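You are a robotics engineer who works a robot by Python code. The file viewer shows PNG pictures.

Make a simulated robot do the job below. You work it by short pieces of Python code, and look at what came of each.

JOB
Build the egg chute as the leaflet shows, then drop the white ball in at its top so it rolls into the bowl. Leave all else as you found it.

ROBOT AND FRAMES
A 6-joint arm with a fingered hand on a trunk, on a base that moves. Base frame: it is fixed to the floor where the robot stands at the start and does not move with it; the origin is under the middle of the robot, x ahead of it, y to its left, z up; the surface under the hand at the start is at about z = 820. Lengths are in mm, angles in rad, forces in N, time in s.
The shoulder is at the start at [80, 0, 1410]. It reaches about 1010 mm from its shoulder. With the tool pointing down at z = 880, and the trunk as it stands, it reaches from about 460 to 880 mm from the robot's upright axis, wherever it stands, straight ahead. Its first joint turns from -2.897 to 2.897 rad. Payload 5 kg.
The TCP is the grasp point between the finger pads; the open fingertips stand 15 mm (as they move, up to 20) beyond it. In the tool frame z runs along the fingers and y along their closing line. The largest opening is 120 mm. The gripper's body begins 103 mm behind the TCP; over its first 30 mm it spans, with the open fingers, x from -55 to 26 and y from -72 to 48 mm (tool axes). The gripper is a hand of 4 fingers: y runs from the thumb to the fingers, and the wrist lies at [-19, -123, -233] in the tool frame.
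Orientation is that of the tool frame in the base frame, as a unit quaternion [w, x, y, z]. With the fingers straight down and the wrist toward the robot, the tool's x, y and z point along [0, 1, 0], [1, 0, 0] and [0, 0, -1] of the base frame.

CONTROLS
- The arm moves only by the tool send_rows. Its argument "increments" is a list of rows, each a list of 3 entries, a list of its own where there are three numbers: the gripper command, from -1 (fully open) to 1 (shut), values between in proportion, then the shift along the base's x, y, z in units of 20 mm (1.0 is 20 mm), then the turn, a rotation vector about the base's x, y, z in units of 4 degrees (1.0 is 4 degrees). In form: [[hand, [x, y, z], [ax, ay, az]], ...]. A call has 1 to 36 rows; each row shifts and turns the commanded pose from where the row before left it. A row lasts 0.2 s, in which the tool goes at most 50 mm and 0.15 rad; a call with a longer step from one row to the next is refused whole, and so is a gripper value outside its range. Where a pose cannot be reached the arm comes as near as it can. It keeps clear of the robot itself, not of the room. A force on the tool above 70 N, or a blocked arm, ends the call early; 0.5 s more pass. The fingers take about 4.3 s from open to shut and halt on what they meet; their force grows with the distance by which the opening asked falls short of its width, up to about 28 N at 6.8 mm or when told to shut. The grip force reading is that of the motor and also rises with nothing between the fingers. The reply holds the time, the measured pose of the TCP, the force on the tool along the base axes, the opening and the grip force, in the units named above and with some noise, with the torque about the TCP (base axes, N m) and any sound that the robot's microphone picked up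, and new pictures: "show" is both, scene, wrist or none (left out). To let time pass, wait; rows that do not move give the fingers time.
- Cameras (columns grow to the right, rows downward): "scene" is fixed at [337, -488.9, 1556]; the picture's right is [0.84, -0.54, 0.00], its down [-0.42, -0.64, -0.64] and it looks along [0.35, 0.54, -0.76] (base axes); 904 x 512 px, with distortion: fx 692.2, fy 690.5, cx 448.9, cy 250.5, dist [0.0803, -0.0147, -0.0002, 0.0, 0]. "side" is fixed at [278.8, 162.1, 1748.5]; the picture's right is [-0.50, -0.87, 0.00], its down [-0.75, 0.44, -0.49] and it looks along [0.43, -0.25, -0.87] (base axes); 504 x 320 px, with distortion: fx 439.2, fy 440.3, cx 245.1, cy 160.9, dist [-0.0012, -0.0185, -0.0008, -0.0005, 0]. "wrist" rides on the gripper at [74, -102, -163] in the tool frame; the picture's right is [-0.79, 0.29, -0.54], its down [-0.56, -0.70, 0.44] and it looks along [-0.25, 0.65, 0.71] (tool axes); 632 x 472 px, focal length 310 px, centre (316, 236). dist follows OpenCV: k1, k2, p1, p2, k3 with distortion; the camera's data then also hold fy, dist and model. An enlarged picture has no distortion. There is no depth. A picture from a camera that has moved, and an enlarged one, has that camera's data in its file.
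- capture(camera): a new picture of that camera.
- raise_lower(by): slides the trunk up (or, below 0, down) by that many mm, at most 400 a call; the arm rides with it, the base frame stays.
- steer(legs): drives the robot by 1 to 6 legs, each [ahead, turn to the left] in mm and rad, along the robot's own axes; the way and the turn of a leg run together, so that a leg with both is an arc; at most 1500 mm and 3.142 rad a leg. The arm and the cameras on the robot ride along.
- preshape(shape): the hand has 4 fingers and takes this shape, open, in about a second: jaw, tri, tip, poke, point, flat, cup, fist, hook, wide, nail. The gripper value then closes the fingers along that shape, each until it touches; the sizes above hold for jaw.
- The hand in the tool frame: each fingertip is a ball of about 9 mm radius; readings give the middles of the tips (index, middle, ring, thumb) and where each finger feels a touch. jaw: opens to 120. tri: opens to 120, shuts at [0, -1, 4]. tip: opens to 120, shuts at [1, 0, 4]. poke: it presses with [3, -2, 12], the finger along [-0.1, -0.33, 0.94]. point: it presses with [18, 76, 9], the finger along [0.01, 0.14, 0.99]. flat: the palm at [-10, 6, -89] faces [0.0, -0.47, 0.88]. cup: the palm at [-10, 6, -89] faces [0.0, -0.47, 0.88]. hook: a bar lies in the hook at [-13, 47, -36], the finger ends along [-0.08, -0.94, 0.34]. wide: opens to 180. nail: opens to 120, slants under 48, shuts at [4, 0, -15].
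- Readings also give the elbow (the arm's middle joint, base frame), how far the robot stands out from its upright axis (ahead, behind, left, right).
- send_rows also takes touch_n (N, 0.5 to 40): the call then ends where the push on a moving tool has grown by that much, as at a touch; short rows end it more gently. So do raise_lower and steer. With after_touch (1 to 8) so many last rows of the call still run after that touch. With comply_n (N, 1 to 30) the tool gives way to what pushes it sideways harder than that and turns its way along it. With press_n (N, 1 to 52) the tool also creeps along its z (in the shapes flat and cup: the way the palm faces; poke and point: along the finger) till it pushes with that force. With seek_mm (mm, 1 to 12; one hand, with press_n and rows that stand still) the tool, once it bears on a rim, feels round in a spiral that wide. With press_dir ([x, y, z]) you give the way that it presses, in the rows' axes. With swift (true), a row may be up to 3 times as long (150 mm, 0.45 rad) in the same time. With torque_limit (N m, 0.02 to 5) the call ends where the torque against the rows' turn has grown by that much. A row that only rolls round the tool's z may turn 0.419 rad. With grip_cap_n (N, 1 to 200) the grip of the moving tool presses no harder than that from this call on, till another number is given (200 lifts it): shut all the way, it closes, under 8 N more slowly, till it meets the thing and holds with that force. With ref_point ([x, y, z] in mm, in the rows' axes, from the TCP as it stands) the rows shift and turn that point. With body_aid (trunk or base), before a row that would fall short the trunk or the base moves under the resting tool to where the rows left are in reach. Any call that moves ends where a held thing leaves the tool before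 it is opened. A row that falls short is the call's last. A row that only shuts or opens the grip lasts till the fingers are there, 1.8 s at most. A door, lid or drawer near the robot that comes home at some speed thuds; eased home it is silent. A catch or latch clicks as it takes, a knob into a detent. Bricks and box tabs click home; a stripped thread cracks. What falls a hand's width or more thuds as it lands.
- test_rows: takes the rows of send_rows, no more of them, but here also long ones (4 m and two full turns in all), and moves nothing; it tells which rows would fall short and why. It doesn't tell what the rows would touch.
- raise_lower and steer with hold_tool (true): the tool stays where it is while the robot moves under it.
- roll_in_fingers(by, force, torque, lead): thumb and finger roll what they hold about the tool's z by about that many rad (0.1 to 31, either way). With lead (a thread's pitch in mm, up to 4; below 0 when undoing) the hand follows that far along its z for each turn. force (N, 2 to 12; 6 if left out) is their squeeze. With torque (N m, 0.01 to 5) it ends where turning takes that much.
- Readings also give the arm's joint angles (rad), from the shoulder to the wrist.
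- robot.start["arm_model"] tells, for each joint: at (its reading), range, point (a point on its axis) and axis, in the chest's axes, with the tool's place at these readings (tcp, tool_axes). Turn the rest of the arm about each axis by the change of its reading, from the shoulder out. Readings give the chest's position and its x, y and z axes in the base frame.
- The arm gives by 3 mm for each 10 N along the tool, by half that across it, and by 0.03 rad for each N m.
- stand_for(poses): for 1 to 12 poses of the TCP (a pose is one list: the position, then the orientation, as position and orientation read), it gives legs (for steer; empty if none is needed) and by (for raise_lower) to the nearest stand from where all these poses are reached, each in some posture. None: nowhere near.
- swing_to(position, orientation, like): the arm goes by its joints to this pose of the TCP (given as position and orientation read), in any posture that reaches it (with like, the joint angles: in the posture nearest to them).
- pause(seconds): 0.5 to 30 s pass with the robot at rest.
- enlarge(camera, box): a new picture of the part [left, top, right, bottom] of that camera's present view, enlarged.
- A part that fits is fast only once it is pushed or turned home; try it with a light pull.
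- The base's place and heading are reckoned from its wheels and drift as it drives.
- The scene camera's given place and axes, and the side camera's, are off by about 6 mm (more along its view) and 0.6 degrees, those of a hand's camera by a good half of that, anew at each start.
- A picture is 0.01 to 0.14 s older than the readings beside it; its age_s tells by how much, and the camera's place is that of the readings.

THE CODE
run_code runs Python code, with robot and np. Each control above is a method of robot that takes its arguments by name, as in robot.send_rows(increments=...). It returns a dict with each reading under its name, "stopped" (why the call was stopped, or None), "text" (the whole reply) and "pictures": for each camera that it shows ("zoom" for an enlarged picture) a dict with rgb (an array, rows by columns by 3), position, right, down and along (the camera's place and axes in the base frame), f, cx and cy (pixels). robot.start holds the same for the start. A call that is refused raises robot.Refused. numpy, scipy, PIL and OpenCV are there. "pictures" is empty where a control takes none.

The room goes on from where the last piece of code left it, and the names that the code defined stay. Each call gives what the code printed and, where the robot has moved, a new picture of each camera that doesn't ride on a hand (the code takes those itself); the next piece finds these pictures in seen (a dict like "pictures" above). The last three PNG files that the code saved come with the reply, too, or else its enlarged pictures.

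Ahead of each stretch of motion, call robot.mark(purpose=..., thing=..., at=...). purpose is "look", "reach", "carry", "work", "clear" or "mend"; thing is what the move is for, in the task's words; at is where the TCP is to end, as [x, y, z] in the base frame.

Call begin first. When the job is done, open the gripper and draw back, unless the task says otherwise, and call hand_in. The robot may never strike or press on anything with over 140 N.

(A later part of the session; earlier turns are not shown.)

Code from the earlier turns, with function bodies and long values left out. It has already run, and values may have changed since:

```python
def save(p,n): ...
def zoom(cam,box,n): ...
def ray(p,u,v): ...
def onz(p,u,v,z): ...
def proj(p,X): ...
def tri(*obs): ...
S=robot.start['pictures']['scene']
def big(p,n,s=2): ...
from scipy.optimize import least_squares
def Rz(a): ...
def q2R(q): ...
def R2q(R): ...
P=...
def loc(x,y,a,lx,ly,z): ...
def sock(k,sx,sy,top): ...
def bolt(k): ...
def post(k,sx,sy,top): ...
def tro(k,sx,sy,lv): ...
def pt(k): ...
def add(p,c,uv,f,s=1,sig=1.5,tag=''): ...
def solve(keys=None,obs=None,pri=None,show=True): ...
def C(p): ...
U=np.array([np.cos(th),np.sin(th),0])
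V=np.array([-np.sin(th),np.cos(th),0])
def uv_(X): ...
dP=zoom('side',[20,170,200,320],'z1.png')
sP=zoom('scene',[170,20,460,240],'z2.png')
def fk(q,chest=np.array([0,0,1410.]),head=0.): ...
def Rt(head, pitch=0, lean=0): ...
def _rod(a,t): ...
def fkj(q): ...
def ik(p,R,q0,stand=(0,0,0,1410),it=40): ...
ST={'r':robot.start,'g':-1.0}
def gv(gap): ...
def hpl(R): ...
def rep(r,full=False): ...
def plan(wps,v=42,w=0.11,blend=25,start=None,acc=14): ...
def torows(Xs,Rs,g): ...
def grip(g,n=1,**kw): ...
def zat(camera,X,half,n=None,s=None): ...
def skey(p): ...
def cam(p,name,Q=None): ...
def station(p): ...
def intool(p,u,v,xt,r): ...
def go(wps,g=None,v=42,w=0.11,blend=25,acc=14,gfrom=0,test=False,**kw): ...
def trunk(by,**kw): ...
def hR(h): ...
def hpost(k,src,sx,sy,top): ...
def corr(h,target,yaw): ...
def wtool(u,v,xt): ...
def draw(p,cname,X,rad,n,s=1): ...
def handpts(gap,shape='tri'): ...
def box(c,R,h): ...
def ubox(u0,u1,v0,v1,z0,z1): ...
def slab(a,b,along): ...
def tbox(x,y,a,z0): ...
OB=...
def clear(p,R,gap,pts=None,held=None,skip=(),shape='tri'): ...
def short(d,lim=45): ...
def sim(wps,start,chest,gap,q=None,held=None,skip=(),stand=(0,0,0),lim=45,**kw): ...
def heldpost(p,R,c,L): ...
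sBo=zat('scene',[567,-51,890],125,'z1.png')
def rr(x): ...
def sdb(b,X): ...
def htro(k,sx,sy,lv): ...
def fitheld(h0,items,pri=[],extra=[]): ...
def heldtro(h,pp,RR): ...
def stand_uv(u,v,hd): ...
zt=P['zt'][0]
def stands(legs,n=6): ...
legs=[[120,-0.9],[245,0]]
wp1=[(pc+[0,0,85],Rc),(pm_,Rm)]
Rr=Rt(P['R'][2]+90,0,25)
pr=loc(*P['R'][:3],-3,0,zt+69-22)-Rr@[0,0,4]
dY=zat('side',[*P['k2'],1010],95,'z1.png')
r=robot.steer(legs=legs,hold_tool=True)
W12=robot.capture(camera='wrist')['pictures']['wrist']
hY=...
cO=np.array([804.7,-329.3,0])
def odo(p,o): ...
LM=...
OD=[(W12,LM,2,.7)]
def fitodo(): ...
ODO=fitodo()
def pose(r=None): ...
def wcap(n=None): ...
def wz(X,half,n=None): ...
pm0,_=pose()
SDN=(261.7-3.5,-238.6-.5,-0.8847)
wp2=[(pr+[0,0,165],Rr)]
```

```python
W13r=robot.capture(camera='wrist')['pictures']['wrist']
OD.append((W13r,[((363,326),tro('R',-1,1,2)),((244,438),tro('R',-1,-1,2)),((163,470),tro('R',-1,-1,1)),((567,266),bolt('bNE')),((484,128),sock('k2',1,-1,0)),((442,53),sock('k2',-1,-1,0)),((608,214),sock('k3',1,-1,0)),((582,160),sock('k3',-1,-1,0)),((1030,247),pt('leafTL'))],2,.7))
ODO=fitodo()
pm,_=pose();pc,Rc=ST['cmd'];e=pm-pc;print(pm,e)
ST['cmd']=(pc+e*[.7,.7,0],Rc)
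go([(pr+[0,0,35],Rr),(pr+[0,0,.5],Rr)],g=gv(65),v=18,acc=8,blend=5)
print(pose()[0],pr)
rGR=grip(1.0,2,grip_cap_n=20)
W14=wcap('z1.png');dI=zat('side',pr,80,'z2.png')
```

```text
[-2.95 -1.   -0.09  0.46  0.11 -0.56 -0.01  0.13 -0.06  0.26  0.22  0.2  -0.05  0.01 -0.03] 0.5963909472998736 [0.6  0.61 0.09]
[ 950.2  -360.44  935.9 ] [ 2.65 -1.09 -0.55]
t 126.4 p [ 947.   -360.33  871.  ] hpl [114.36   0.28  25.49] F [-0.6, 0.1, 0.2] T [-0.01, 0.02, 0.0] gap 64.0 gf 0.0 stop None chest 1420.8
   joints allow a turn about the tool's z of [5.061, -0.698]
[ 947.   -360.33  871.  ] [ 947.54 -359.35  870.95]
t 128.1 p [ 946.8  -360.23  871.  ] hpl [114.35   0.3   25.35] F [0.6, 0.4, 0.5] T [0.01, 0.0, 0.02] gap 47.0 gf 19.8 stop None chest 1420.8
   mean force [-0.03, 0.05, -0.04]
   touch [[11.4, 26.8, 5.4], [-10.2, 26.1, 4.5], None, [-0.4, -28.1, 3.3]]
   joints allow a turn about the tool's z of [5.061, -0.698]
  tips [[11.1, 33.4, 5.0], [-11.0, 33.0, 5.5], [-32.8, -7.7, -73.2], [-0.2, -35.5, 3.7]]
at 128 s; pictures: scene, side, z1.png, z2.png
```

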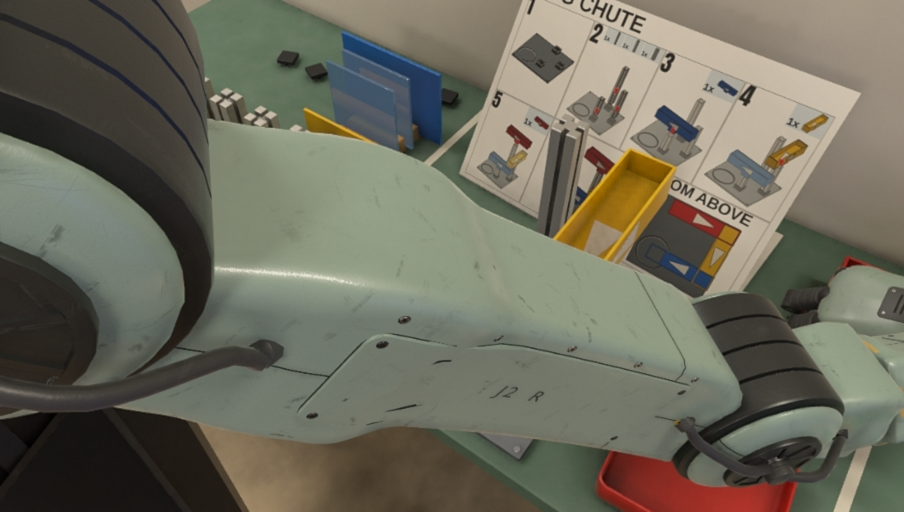

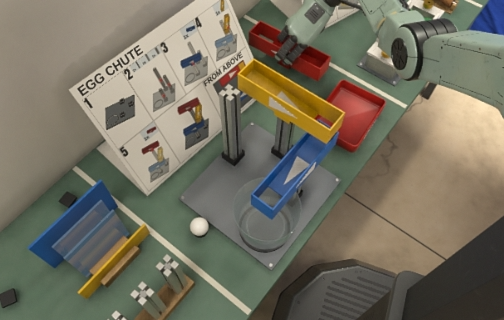

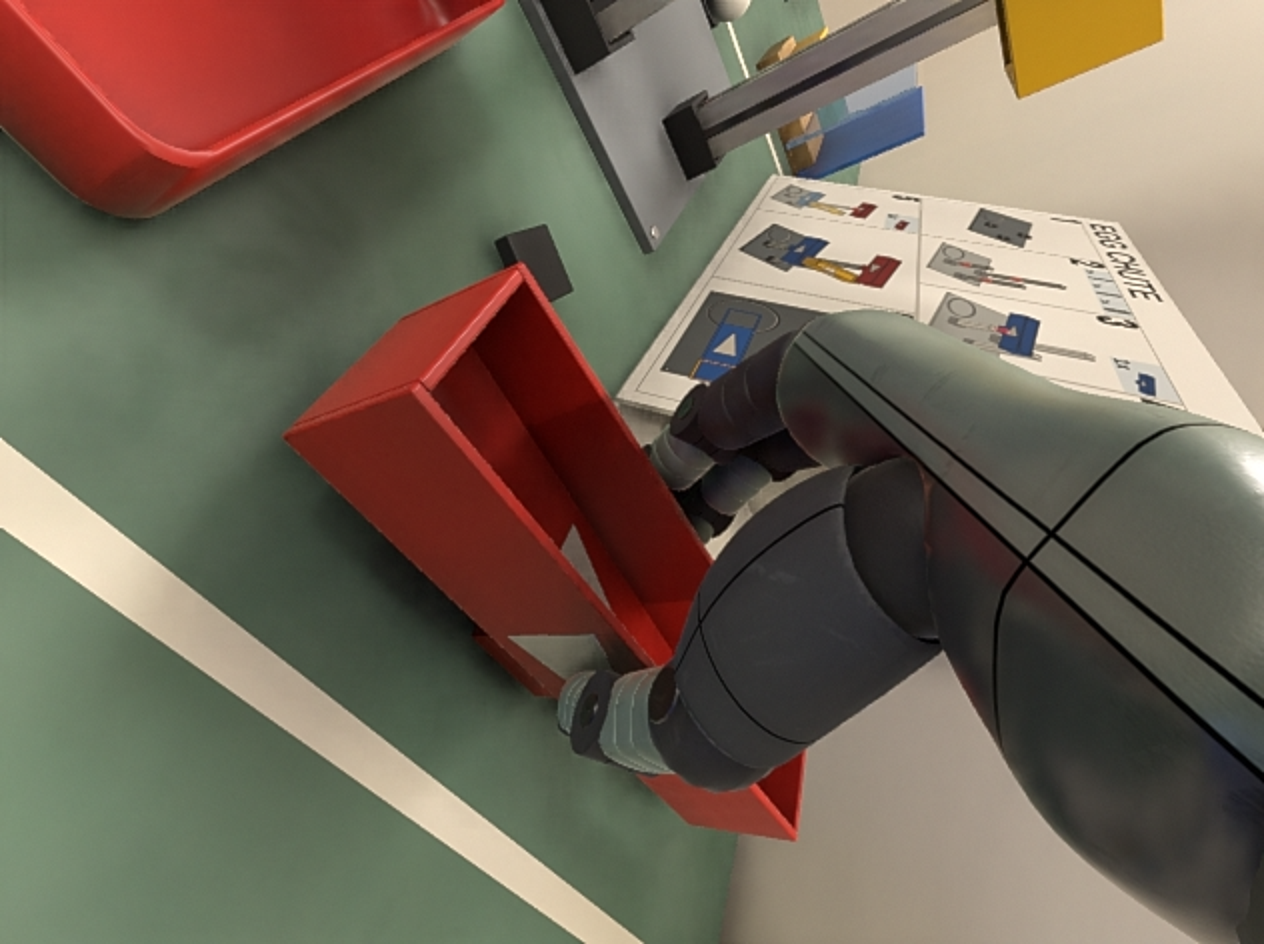

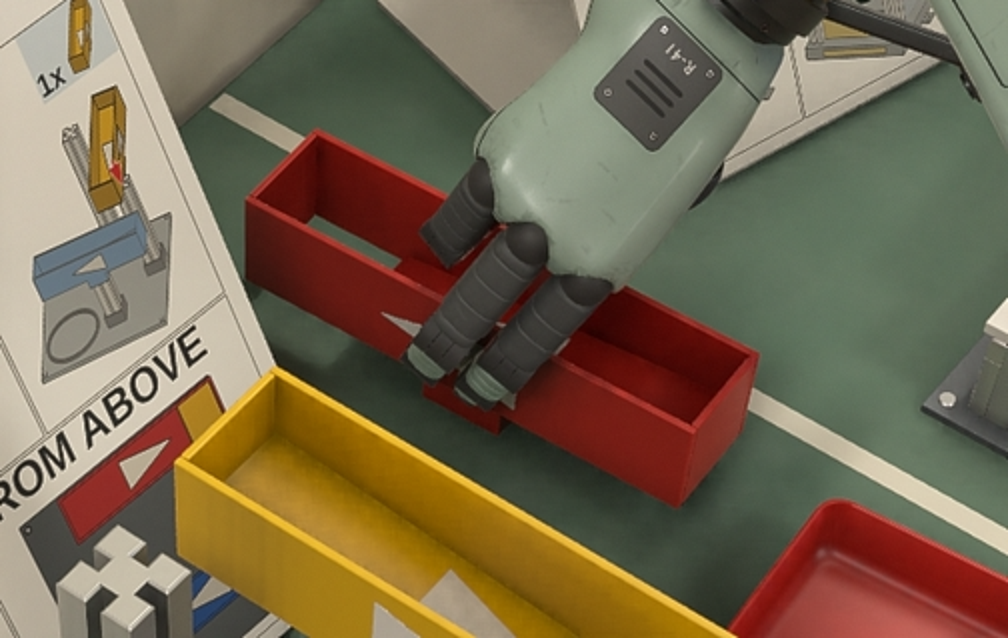

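```python
h=fitheld([*P['R'][:2],zt,24,0,0],[(W14,'wrist',2,.7,[((522,262),(-1,1,2)),((411,387),(-1,-1,2)),((284,436),(-1,-1,1)),((796,841),(1,-1,2)),((692,825),(1,-1,1)),((471,636),(-1,-1,0)),((537,695),(1,-1,0))]),
(dI,'side',2,.8,[((246,199),(1,1,2)),((316,128),(1,-1,2)),((760,353),(-1,-1,2)),((693,432),(-1,1,2)),((680,508),(-1,1,1)),((246,279),(1,1,1)),((499,435),(-1,1,0))])])
pp,RR=pose(rGR);held=heldtro(h,pp,RR);offR=RR.T@(h[:3]-pp)
dR=Rz(np.radians(P['t3'][2]-90))@hR(h).T;Rk=dR@Rr;ztop=zt+P['t3'][3];pk=np.array([*P['t3'][:2],ztop+15])+dR@(pp-h[:3]);print(pk,hpl(Rk))
pc=ST['cmd'][0];st=(pc+[0,0,136],Rr)
wp=[(715*U-650*V+[0,0,1135],Rt(88,0,25)),(690*U-500*V+[0,0,1178],Rt(42,0,25)),(pk+[0,0,38],Rk),(pk,Rk)]
q=sim(wp,st,1557,48,None,held,skip=('table','R'),stand=SDN,blend=14,lim=100)
```

```text
hh [ 951.51 -357.02  821.59   23.76   -0.      0.12] +- [0.2  0.31 0.25 0.1  0.27 0.16]
rms 0.928890246756371
[ 756.16  -71.64 1139.97] [20.95 -0.05 25.11]
err 0.3 margin 0.20 {'wall': (93, 110, 0.0), 'leafF': (74, 113, 0.0), 'leafB': (73, 113, 0.0), 't3': (16, 120, 1.0), 'Y': (53, 121, 1.0), 'mach': (88, 36, 0.0)} q [-1.6   0.2   0.    2.09 -0.55 -1.7  -0.05]
at 128 s; pictures: none, as the robot has not moved
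```

```python
robot.mark(purpose='carry',thing='red trough',at=[float(pk[0]),float(pk[1]),1103])
trunk(136)
go(wp,blend=14,v=36,w=0.10,acc=8)
pp,RR=pose();B_=pp+RR@offR;print(B_)
W15=wcap('z1.png')
sI=zat('scene',B_+[0,0,25],160,'z2.png');dI=zat('side',B_+[0,0,25],90,'z3.png')
```

```text
t 130.4 p [ 948.4  -359.64 1006.2 ] hpl [114.35   0.3   25.35] F [0.9, 0.1, -0.9] T [-0.01, 0.0, 0.02] gap 46.7 gf 19.9 stop None chest 1554.5
   touch [[11.7, 25.0, 5.5], [-11.8, 25.7, 4.2], None, [-0.3, -27.8, 2.7]]
t 135.4 p [ 754.67  -71.52 1141.6 ] hpl [21.53  0.35 25.18] F [0.9, 0.9, -0.6] T [0.0, 0.01, 0.04] gap 47.1 gf 19.9 stop None chest 1554.6
   touch [[10.3, 26.3, 5.1], [-11.3, 26.4, 5.1], None, [-0.1, -28.4, 2.3]]
   joints allow a turn about the tool's z of [1.222, -0.873]
[ 757.63  -76.24 1092.18]
at 135 s; pictures: scene, side, z1.png, z2.png, z3.png
```

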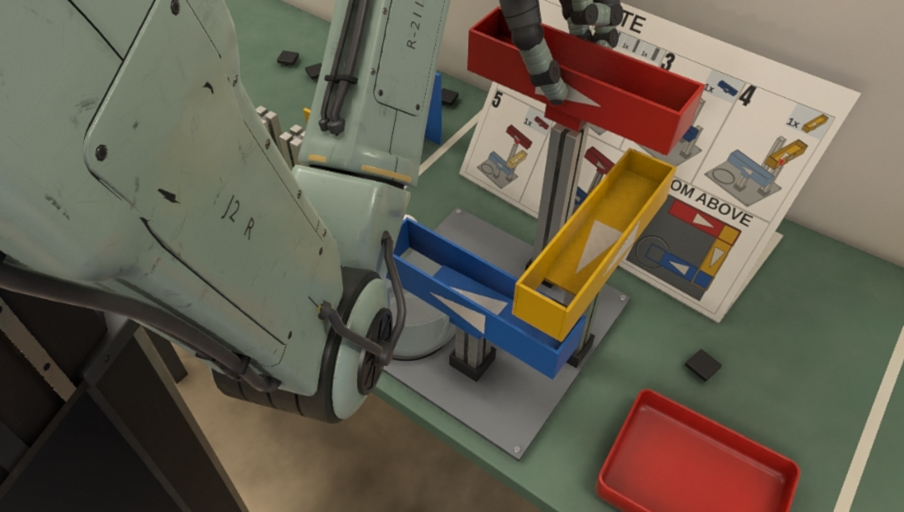

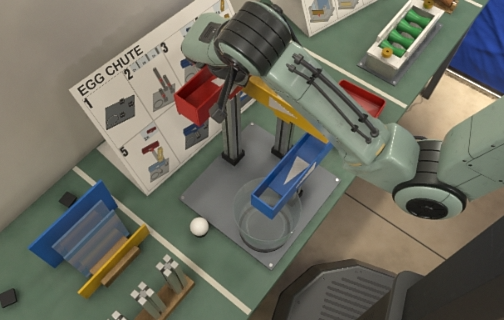

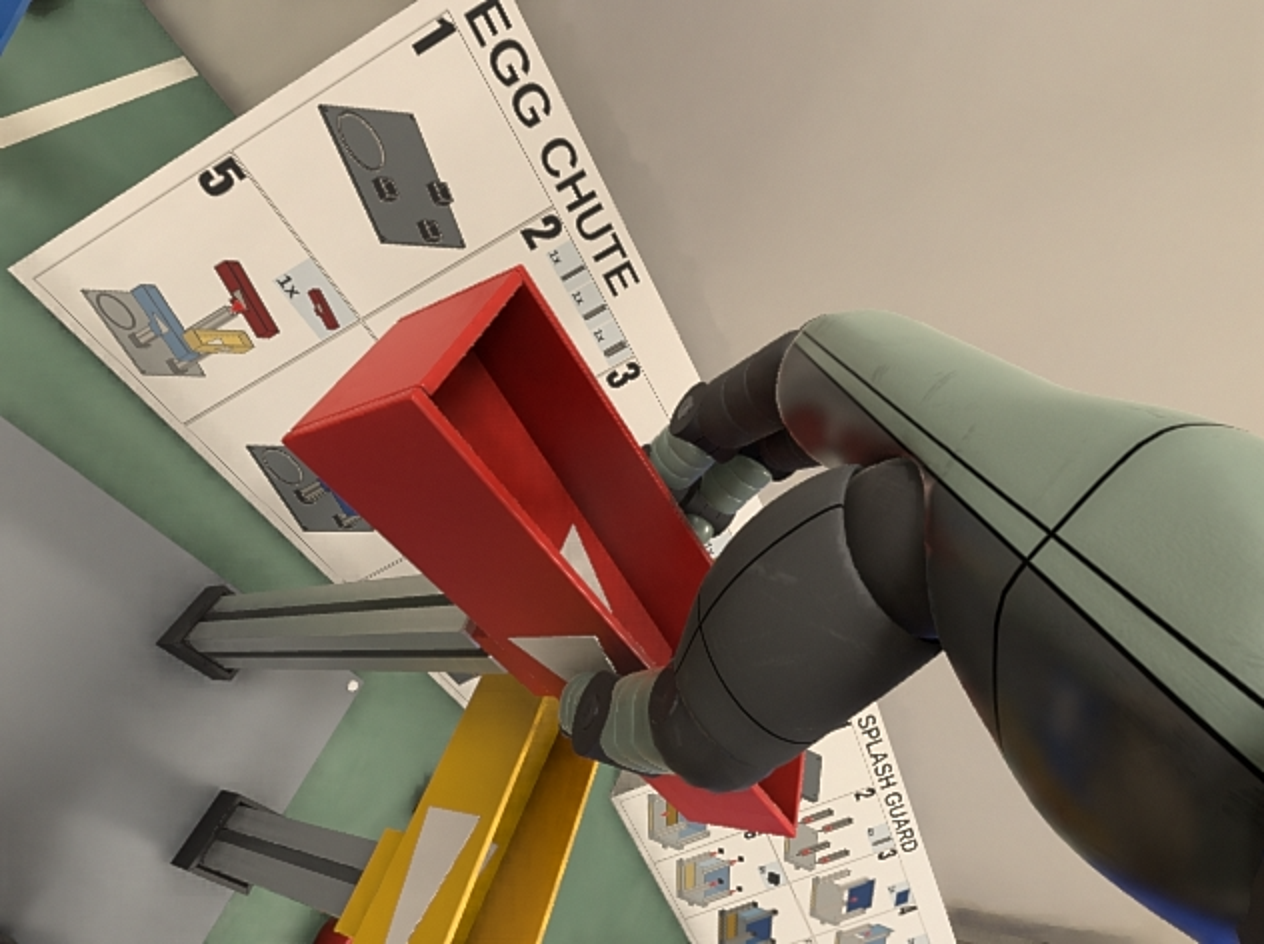

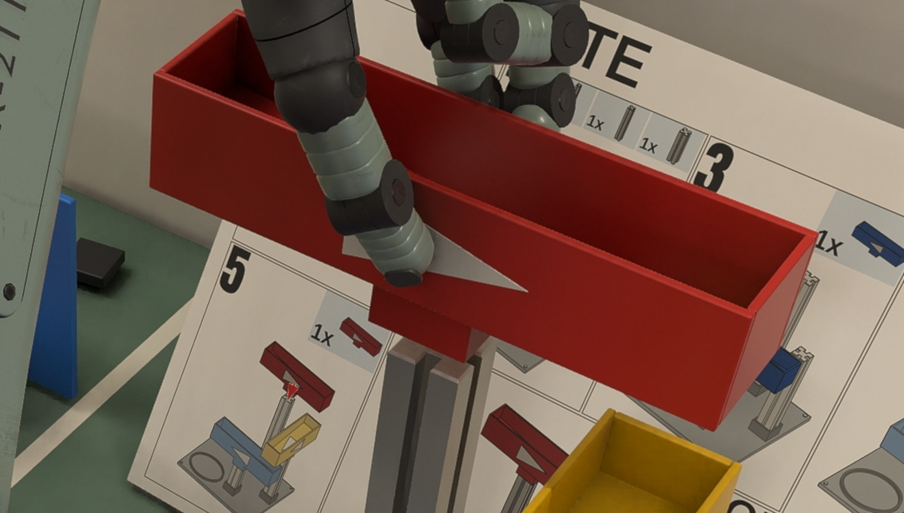

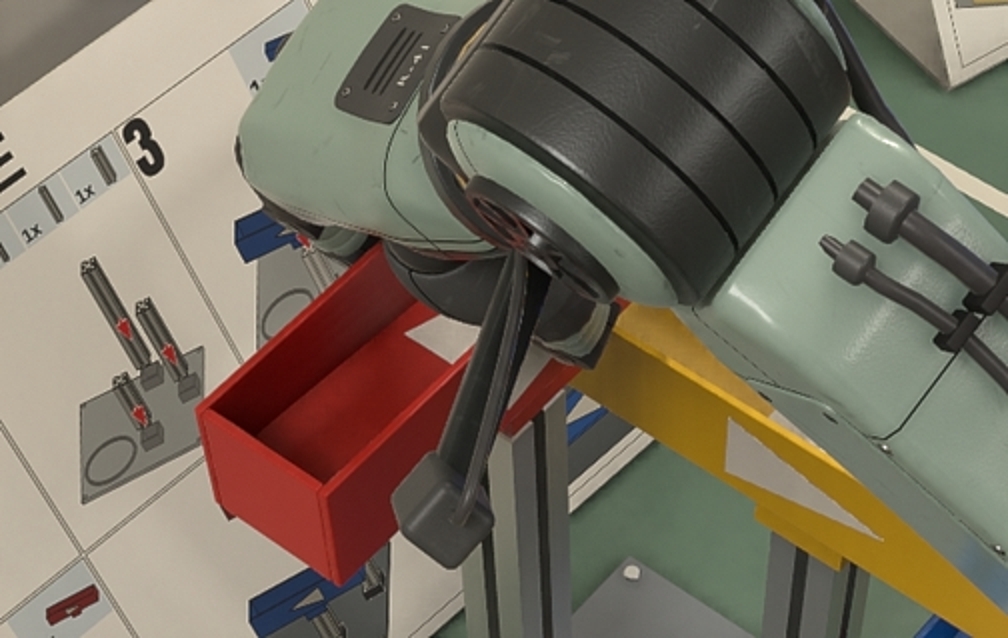

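```python
P[skey(W15)]=np.zeros(6)
IT=[(W15,'wrist',2,.7,[((523,263),(-1,1,2)),((411,390),(-1,-1,2)),((283,438),(-1,-1,1)),((795,837),(1,-1,2)),((690,822),(1,-1,1)),((470,636),(-1,-1,0)),((536,695),(1,-1,0)),
((353,686),bolt('bNE')),((157,642),sock('k3',-1,1,0)),((171,862),sock('k2',-1,1,0)),((463,629),post('t3',-1,1,1))]),
(sI,'scene',1,1.2,[((153,73),(-1,-1,2)),((237,9),(-1,1,2)),((150,186),(-1,-1,1)),((749,319),(1,-1,2)),((818,233),(1,1,2)),((712,432),(1,-1,1)),((368,320),(-1,-1,0)),((465,363),(1,-1,0)),((458,383),post('t3',-1,-1,1))]),
(dI,'side',2,.8,[((194,409),(-1,1,2)),((330,499),(-1,-1,2)),((217,502),(-1,1,1)),((340,589),(-1,-1,1)),((508,438),(-1,-1,0))])]
h=fitheld([*B_,-69,0,0],IT,extra=[skey(W15)]);print(h[:2]-P['t3'][:2],h[2]-ztop)
```

```text
hh [ 756.96  -75.99 1091.06  -68.94    0.47   -0.08] +- [0.27 0.23 0.25 0.13 0.13 0.23]
n6093_181_12563 [ 0.74 -0.19 -0.11  0.03  0.04 -0.06] +- [0.32 0.33 0.42 0.07 0.07 0.08]
rms 0.9816432617366104
  big side hh [165.  249.5] [-3.3  -0.82]
  big side hh [254. 219.] [ 3.48 -0.9 ]
[-2.15  0.63] 15.490954017544482
at 135 s; pictures: none, as the robot has not moved
```

```python
IT[2]=(dI,'side',2,.8,[((194,409),(-1,1,2)),((217,502),(-1,1,1)),((340,589),(-1,-1,1))])
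h=fitheld([*B_,-69,0,0],IT,extra=[skey(W15)]);d=h[:2]-P['t3'][:2];print(d)
assert np.linalg.norm(d)<4
pa,Ra=corr(h,[*(P['t3'][:2]+[-0.4,0.1]),ztop+5],-69.2);print(pa,hpl(Ra));zm=pose()[0][2]
r=go([(pa,Ra),(pa+[0,0,-5-22-3],Ra)],v=5,acc=5,blend=1,touch_n=7)
print('depth',ztop-(h[2]-(zm-pose()[0][2])))
sI=zat('scene',[*P['k3'],1080],160,'z1.png');dI=zat('side',[*P['k3'],1060],90,'z2.png')
```

```text
hh [ 756.81  -76.16 1091.12  -69.04    0.34    0.1 ] +- [0.27 0.23 0.26 0.12 0.13 0.24]
n6093_181_12563 [ 0.86 -0.23 -0.24  0.02  0.04 -0.05] +- [0.33 0.33 0.42 0.07 0.07 0.07]
rms 0.6857605549058492
[-2.3   0.46]
[ 757.99  -71.71 1129.39] [20.78 -0.07 25.46]
t 138.0 p [ 758.47  -70.93 1104.7 ] hpl [20.93  0.56 25.7 ] F [0.0, 0.2, 0.4] T [-0.01, -0.02, -0.01] gap 47.2 gf 20.3 stop stopped in row 9: the force on the tool changed by as much as was asked; the commanded pose now lies on the row's line, as far along as the tool got chest 1555.9
   touch [[10.7, 26.1, 4.0], [-10.6, 26.5, 5.8], None, [-1.2, -28.0, 3.2]]
   joints allow a turn about the tool's z of [1.222, -1.222]
   stopped in row 9 the force on the tool changed by as much as was asked; the commanded pose now lies on the row's line, as far along as the tool got
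depth 21.34908406320119
at 138 s; pictures: scene, side, z1.png, z2.png
```

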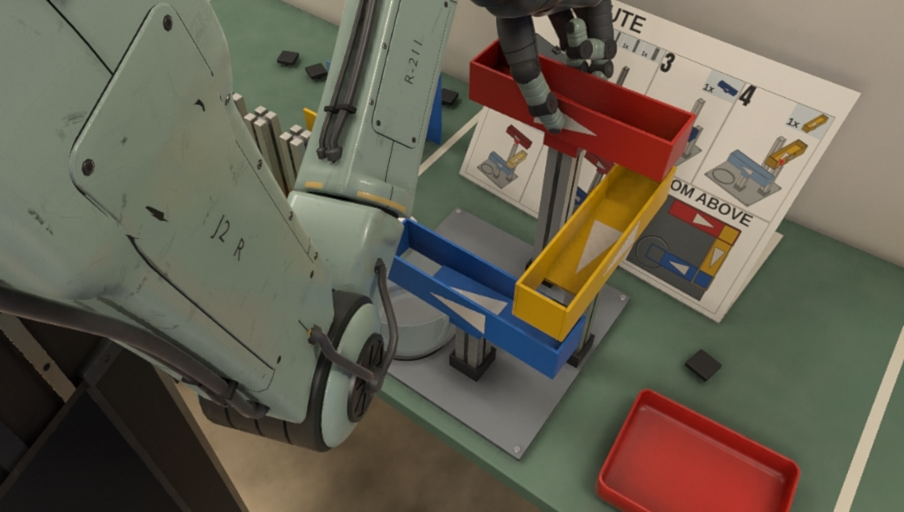

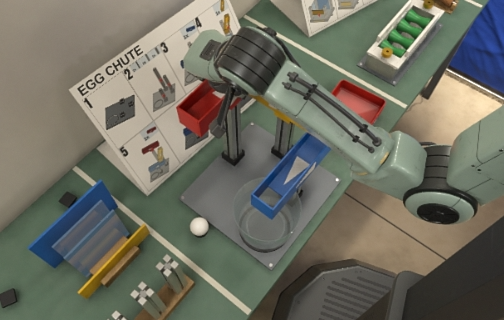

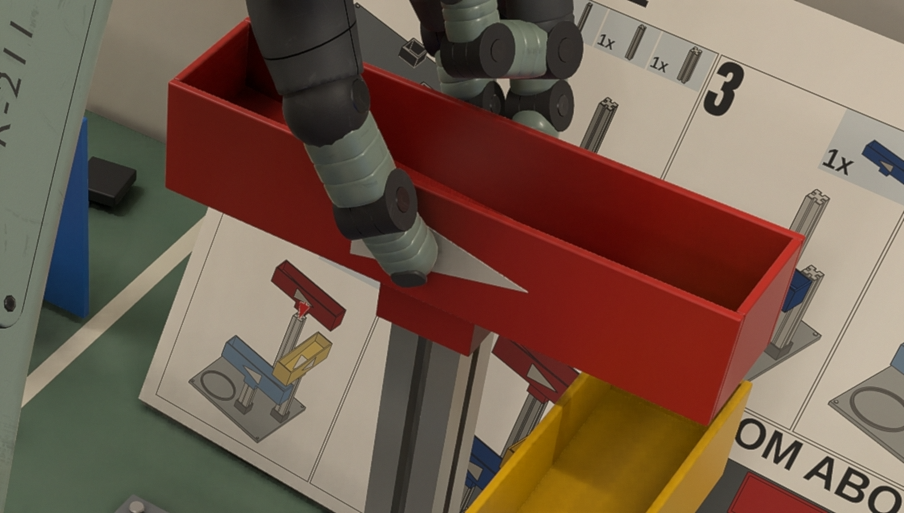

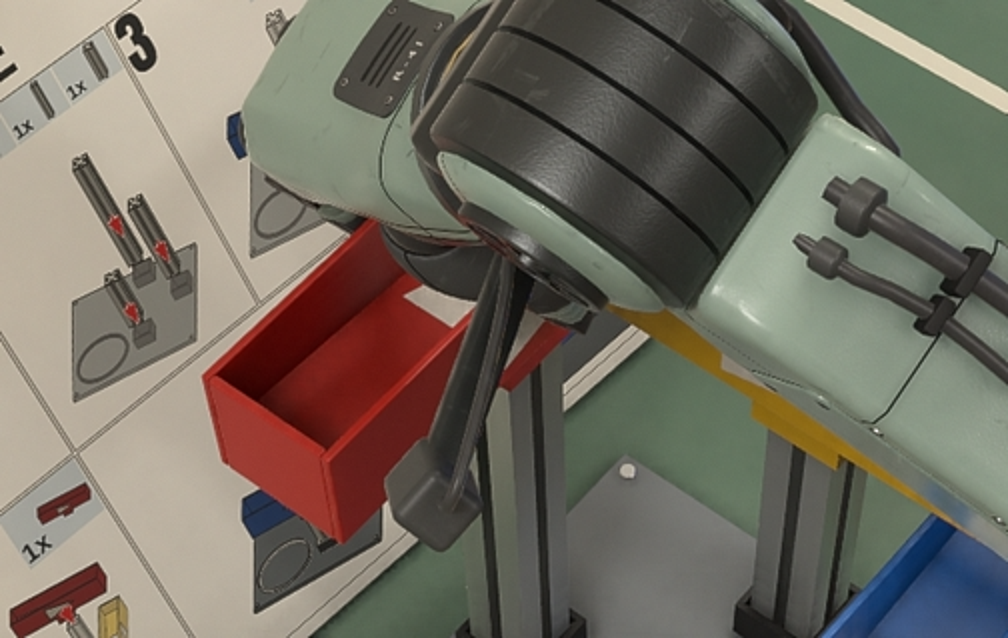

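```python
ST['cmd']=(np.array([pa[0],pa[1],1104.0]),Ra)
OB['R']=tbox(*P['t3'][:2],-69.2,ztop-22)
print('ypanel',[uv_(tri((C(sP),*a),(C(dP),b[0]/2,b[1]/2))[0]) for a,b in [((645,314),(653,229)),((426,206),(369,520))]],'rack base',uv_(onz(C(sBo),128,63,zt)),uv_(P['ball']))
OB['ypanel']=ubox(675,700,-85,100,zt,872);OB['plate']=ubox(438,713,-456,-177,zt,zt+7.6)
qn=np.array(ST['r']['joint angles'])
for hd in (10,21,32,45):
  for pit in (-8,0):
    for lean in (0,6):
        Rb=Rt(hd,pit,lean);pb=P['ball']-Rb@[0,1,3]
        q,e,m,pts=ik(pb,Rb,qn,(*SDN,1556));print(hd,pit,lean,'e%.0f m%.2f'%(e,m),short(clear(pb,Rb,56,pts,skip=('table','plate')),45))
```

```text
ypanel [array([704.32, -78.81, 876.92]), array([704.58, 105.03, 874.89])] rack base [548.94 -56.67 820.32] [ 621.08 -153.6   843.33]
10 -8 0 e0 m0.85 {'rack': (15, 34), 'bowl': (39, 3), 'B': (43, 31)}
10 -8 6 e0 m0.78 {'rack': (3, 34), 'bowl': (44, 14)}
10 0 0 e0 m0.93 {'rack': (7, 34), 'bowl': (32, 3), 'B': (39, 31)}
10 0 6 e0 m0.85 {'rack': (-4, 34), 'bowl': (39, 14)}
21 -8 0 e0 m0.92 {'rack': (22, 34), 'bowl': (34, 2), 'B': (36, 31)}
21 -8 6 e0 m0.86 {'rack': (7, 34), 'bowl': (38, 1), 'ypanel': (41, 6)}
21 0 0 e0 m1.01 {'rack': (25, 34), 'bowl': (24, 3), 'B': (25, 31)}
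21 0 6 e0 m0.96 {'rack': (14, 34), 'bowl': (33, 3), 'B': (42, 31), 'ypanel': (43, 6)}
32 -8 0 e0 m0.97 {'rack': (37, 34), 'bowl': (28, 2), 'B': (30, 31), 'ypanel': (35, 6)}
32 -8 6 e0 m0.93 {'rack': (23, 34), 'bowl': (31, 1), 'B': (43, 31), 'ypanel': (31, 6)}
32 0 0 e0 m1.07 {'bowl': (18, 3), 'B': (13, 31), 'ypanel': (38, 6)}
32 0 6 e0 m1.01 {'rack': (36, 34), 'bowl': (25, 3), 'B': (29, 31), 'ypanel': (34, 6)}
45 -8 0 e0 m1.00 {'bowl': (23, 2), 'B': (28, 31), 'ypanel': (24, 6)}
45 -8 6 e0 m0.99 {'bowl': (26, 1), 'B': (36, 31), 'ypanel': (21, 6)}
45 0 0 e0 m1.09 {'bowl': (13, 3), 'B': (5, 31), 'ypanel': (29, 6)}
45 0 6 e0 m1.08 {'bowl': (17, 3), 'B': (15, 31), 'ypanel': (26, 6)}
at 138 s; pictures: none, as the robot has not moved
```

```python
OB['ypanel']=ubox(700,710,-81,106,zt,877);OB['wood']=ubox(680,700,-50,75,zt,850)
Rb=Rt(28,-8,0);pb=P['ball']-Rb@[0,1,3];print(pb)
pc,Rc=ST['cmd']
wpb=[(pc+[0,0,75],Rc),(640*U-135*V+[0,0,1172],Rt(26,-3,6)),(pb+18*V+[0,0,215],Rb),(pb+6*V+[0,0,100],Rb),(pb+[0,0,55],Rb)]
q=sim(wpb,ST['cmd'],1556,66,None,None,stand=SDN,blend=16,lim=70)
Xs,Rs=plan(wpb,start=ST['cmd'],blend=16,v=20)
print([clear(x,R,66)['R'][0] for x,R in zip(Xs,Rs)])
q=sim([(pb,Rb)],wpb[-1],1556,56,q,None,stand=SDN,lim=70)
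```

```text
[634.36  78.91 846.44]
err 0.2 margin 0.11 {'table': (60, 4, 1.0), 'bowl': (30, 1, 1.0), 't3': (24, 4, 0.0), 'Y': (63, 8, 0.0), 'B': (67, 3, 1.0), 'R': (6, 0, 0.0), 'ypanel': (59, 5, 1.0), 'plate': (55, 8, 1.0)} q [-1.78  0.07  0.    1.6  -0.21 -1.21  0.44]
[6, 6, 6, 17, 30, 37, 37, 36, 35, 34, 36, 40, 47, 60, 73, 80, 79, 66, 56, 52, 51, 45, 37, 33, 31, 29, 30, 33, 41, 45]
err 0.2 margin 0.80 {'table': (6, 4, 1.0), 'rack': (31, 34, 1.0), 'bowl': (30, 2, 0.83), 'B': (32, 31, 1.0), 'R': (45, 22, 0.0), 'ypanel': (48, 6, 0.83), 'plate': (9, 8, 1.0)} q [-1.78  0.09  0.    1.42 -0.22 -1.05  0.48]
at 138 s; pictures: none, as the robot has not moved
```

```python
robot.mark(purpose='clear',thing='red trough',at=[758,-72,1180])
ST['g']=gv(68);r=robot.send_rows(increments=[[gv(68),[0,0,0],[0,0,0]]]);rep(r)
robot.mark(purpose='reach',thing='white ball',at=[float(x) for x in pb])
go(wpb,blend=16,v=36,acc=9,g=gv(54),gfrom=9)
print(ST['cmd'][0])
W16=wcap('z1.png')
sI=zat('scene',[*P['k3'],1080],170,'z2.png');wB=wz(P['ball'],70,'z3.png')
```

```text
t 139.5 p [ 758.67  -70.93 1104.5 ] hpl [20.89  0.41 25.67] F [0.7, 0.0, 0.2] T [0.01, 0.01, -0.01] gap 67.5 gf 0.1 stop None chest 1556.0
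   mean force [-0.07, -0.05, 0.1]
   joints allow a turn about the tool's z of [1.222, -1.222]
t 144.0 p [635.31  77.87 901.9 ] hpl [28.03 -7.45  0.06] F [0.6, 0.1, 0.5] T [0.0, -0.01, -0.01] gap 52.4 gf 0.0 stop None chest 1556.0
   joints allow a turn about the tool's z of [2.094, -2.269]
[634.36  78.91 901.44]
at 144 s; pictures: scene, side, z1.png, z2.png, z3.png
```

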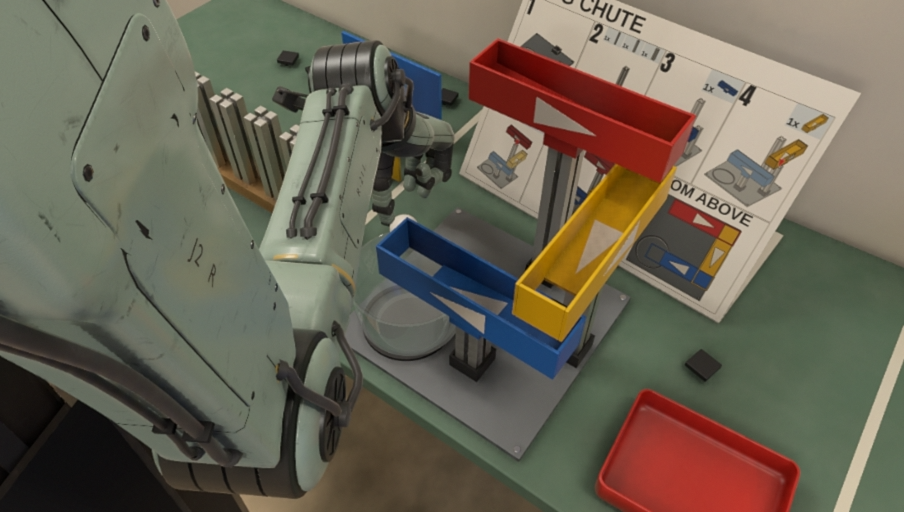

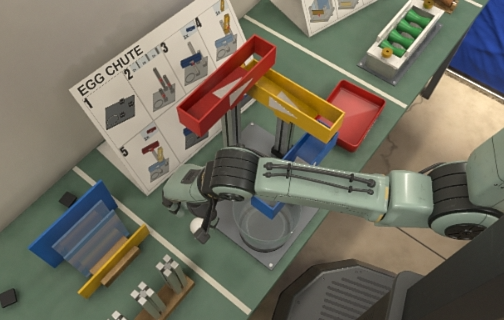

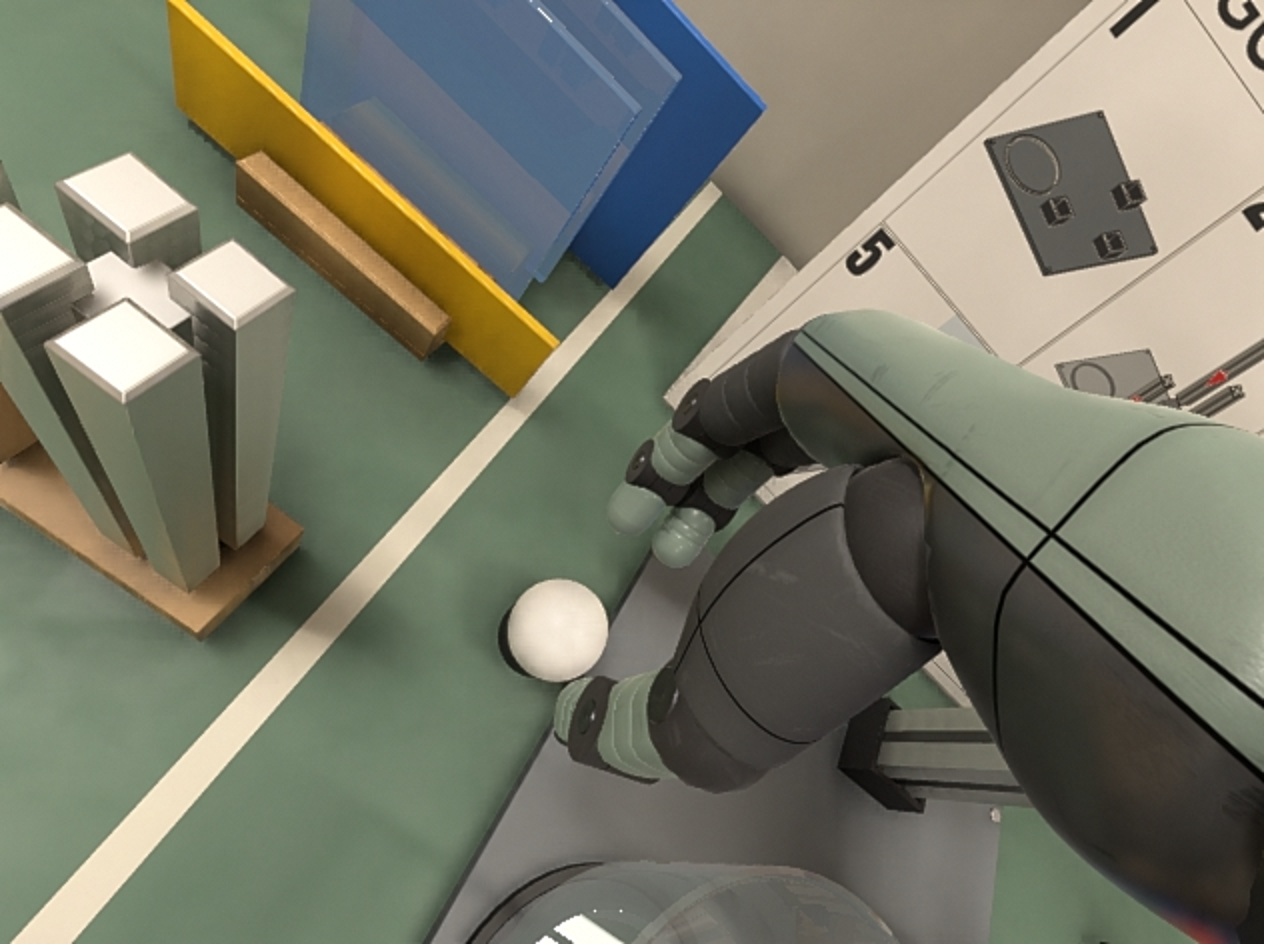

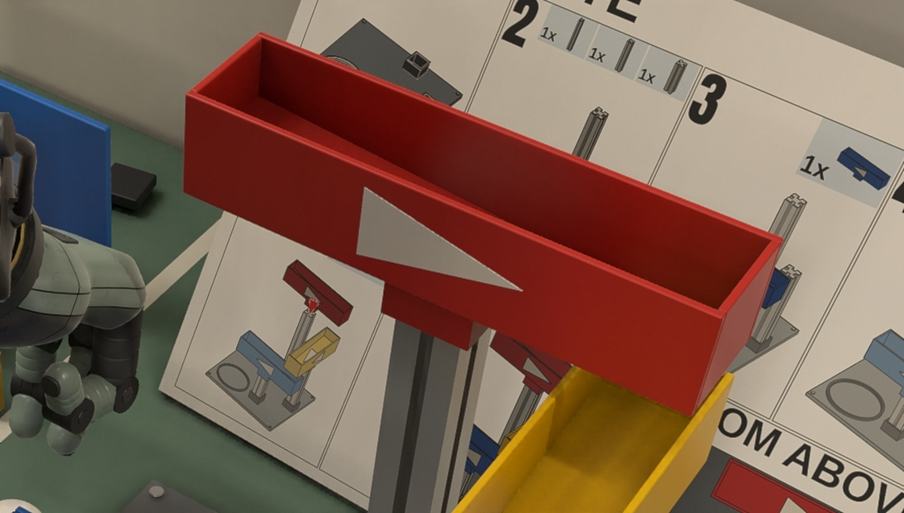

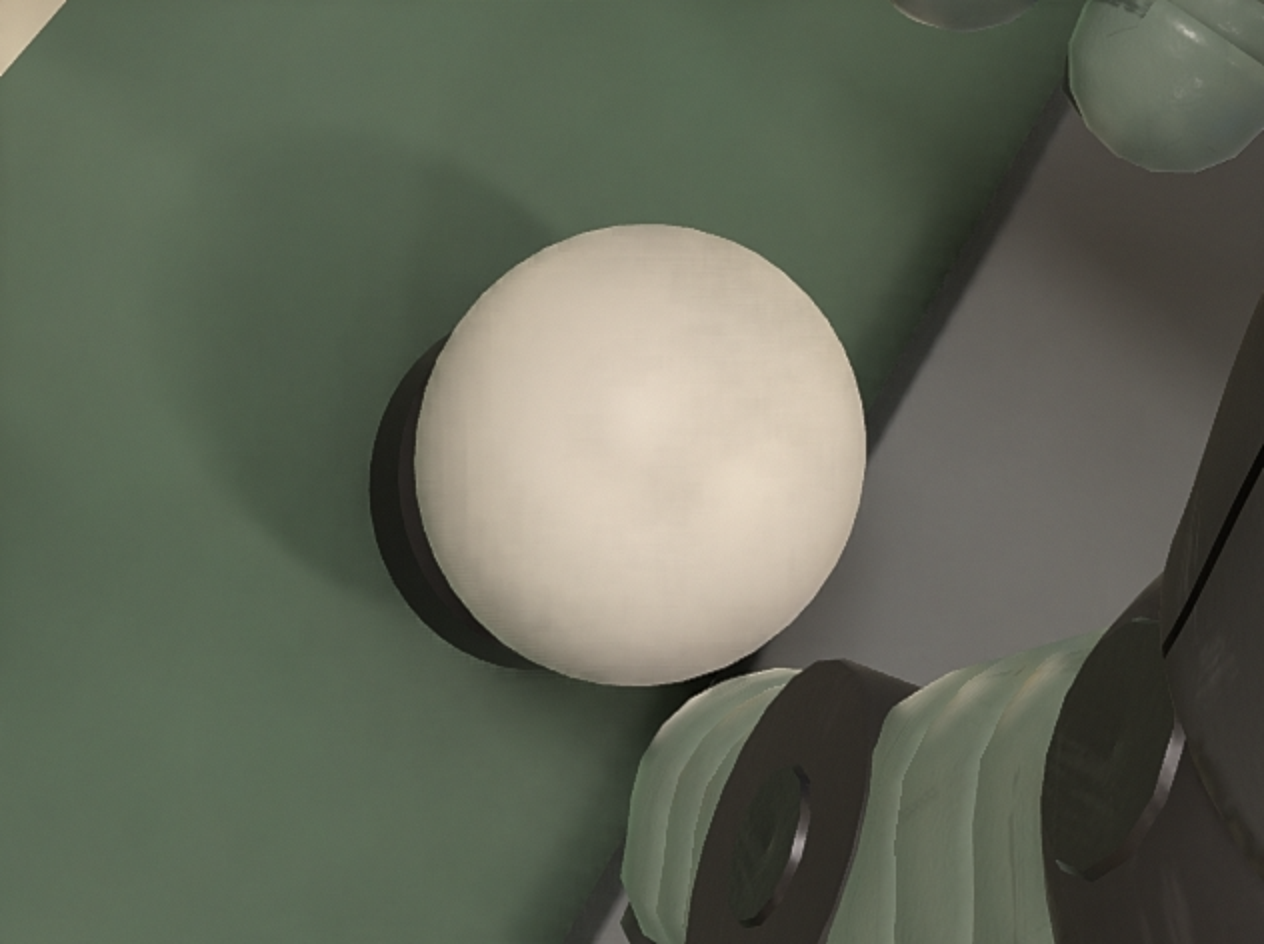

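```python
bb=onz(cam(wB,'wrist'),641/2,453.5/2,P['ball'][2]);print(bb,P['ball'],'diam',225/wB['f']*((bb-wB['position'])@wB['along']))
dI=zat('side',[*P['k3'],1095],80,'z1.png')
sRed=sI
```

```text
[634.58  79.05 843.33] [634.87  79.18 843.33] diam 39.92349218243877
at 144 s; pictures: z1.png
```

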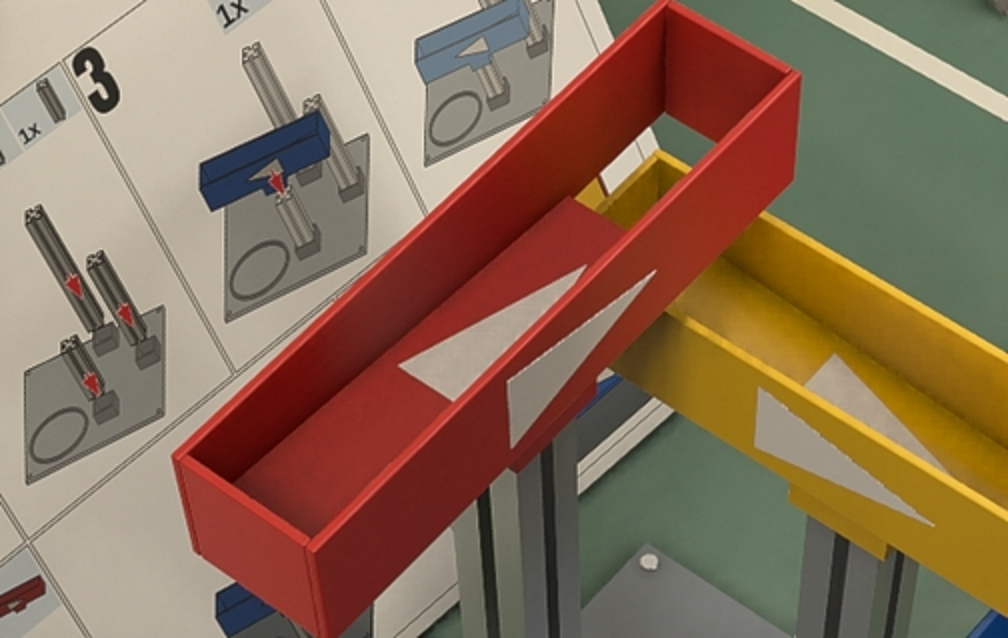

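```python
hRd=fitheld([*P['k3'],1053,-69,0,0],[(sRed,'scene',1,1.2,[((186,93),(-1,-1,2)),((261,32),(-1,1,2)),((184,191),(-1,-1,1)),((721,318),(1,-1,2)),((783,240),(1,1,2)),((692,417),(1,-1,1)),((381,312),(-1,-1,0)),((469,351),(1,-1,0))]),
(dI,'side',2,.8,[((172,457),(-1,1,2)),((313,552),(-1,-1,2)),((195,552),(-1,1,1)),((802,73),(1,-1,2)),((795,180),(1,-1,1)),((517,474),(-1,-1,0))])]);print('expected',P['t3'][:2],ztop-22)
r=go([(pb+[-0.8,0.6,0.3],Rb)],v=16,acc=7)
rGb=grip(1.0,2,grip_cap_n=6)
W17=wcap('z1.png');wB=wz(P['ball'],80,'z2.png')
```

```text
hh [ 759.63  -76.93 1054.23  -68.8    -0.03   -0.09] +- [0.3  0.2  0.26 0.13 0.15 0.28]
rms 0.5550756255716139
expected [759.11 -76.62] 1053.567558583761
t 145.7 p [633.71  78.87 846.5 ] hpl [28.03 -7.45  0.06] F [-0.2, -0.4, 0.3] T [-0.01, -0.01, 0.01] gap 52.4 gf 0.0 stop None chest 1556.0
   joints allow a turn about the tool's z of [1.571, -1.92]
t 147.6 p [633.41  78.68 846.8 ] hpl [28.03 -7.45  0.06] F [-0.4, -0.3, 0.9] T [0.03, -0.03, -0.01] gap 33.3 gf 4.8 stop None chest 1556.0
   mean force [-0.34, -0.15, 0.38]
   touch [[8.1, 19.4, 4.0], [-8.4, 18.4, 4.5], None, [-0.5, -19.5, 2.6]]
   joints allow a turn about the tool's z of [1.571, -1.92]
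  tips [[10.9, 25.3, 5.1], [-11.5, 26.0, 5.7], [-33.3, -7.8, -72.9], [0.4, -27.0, 3.9]]
at 148 s; pictures: scene, side, z1.png, z2.png
```

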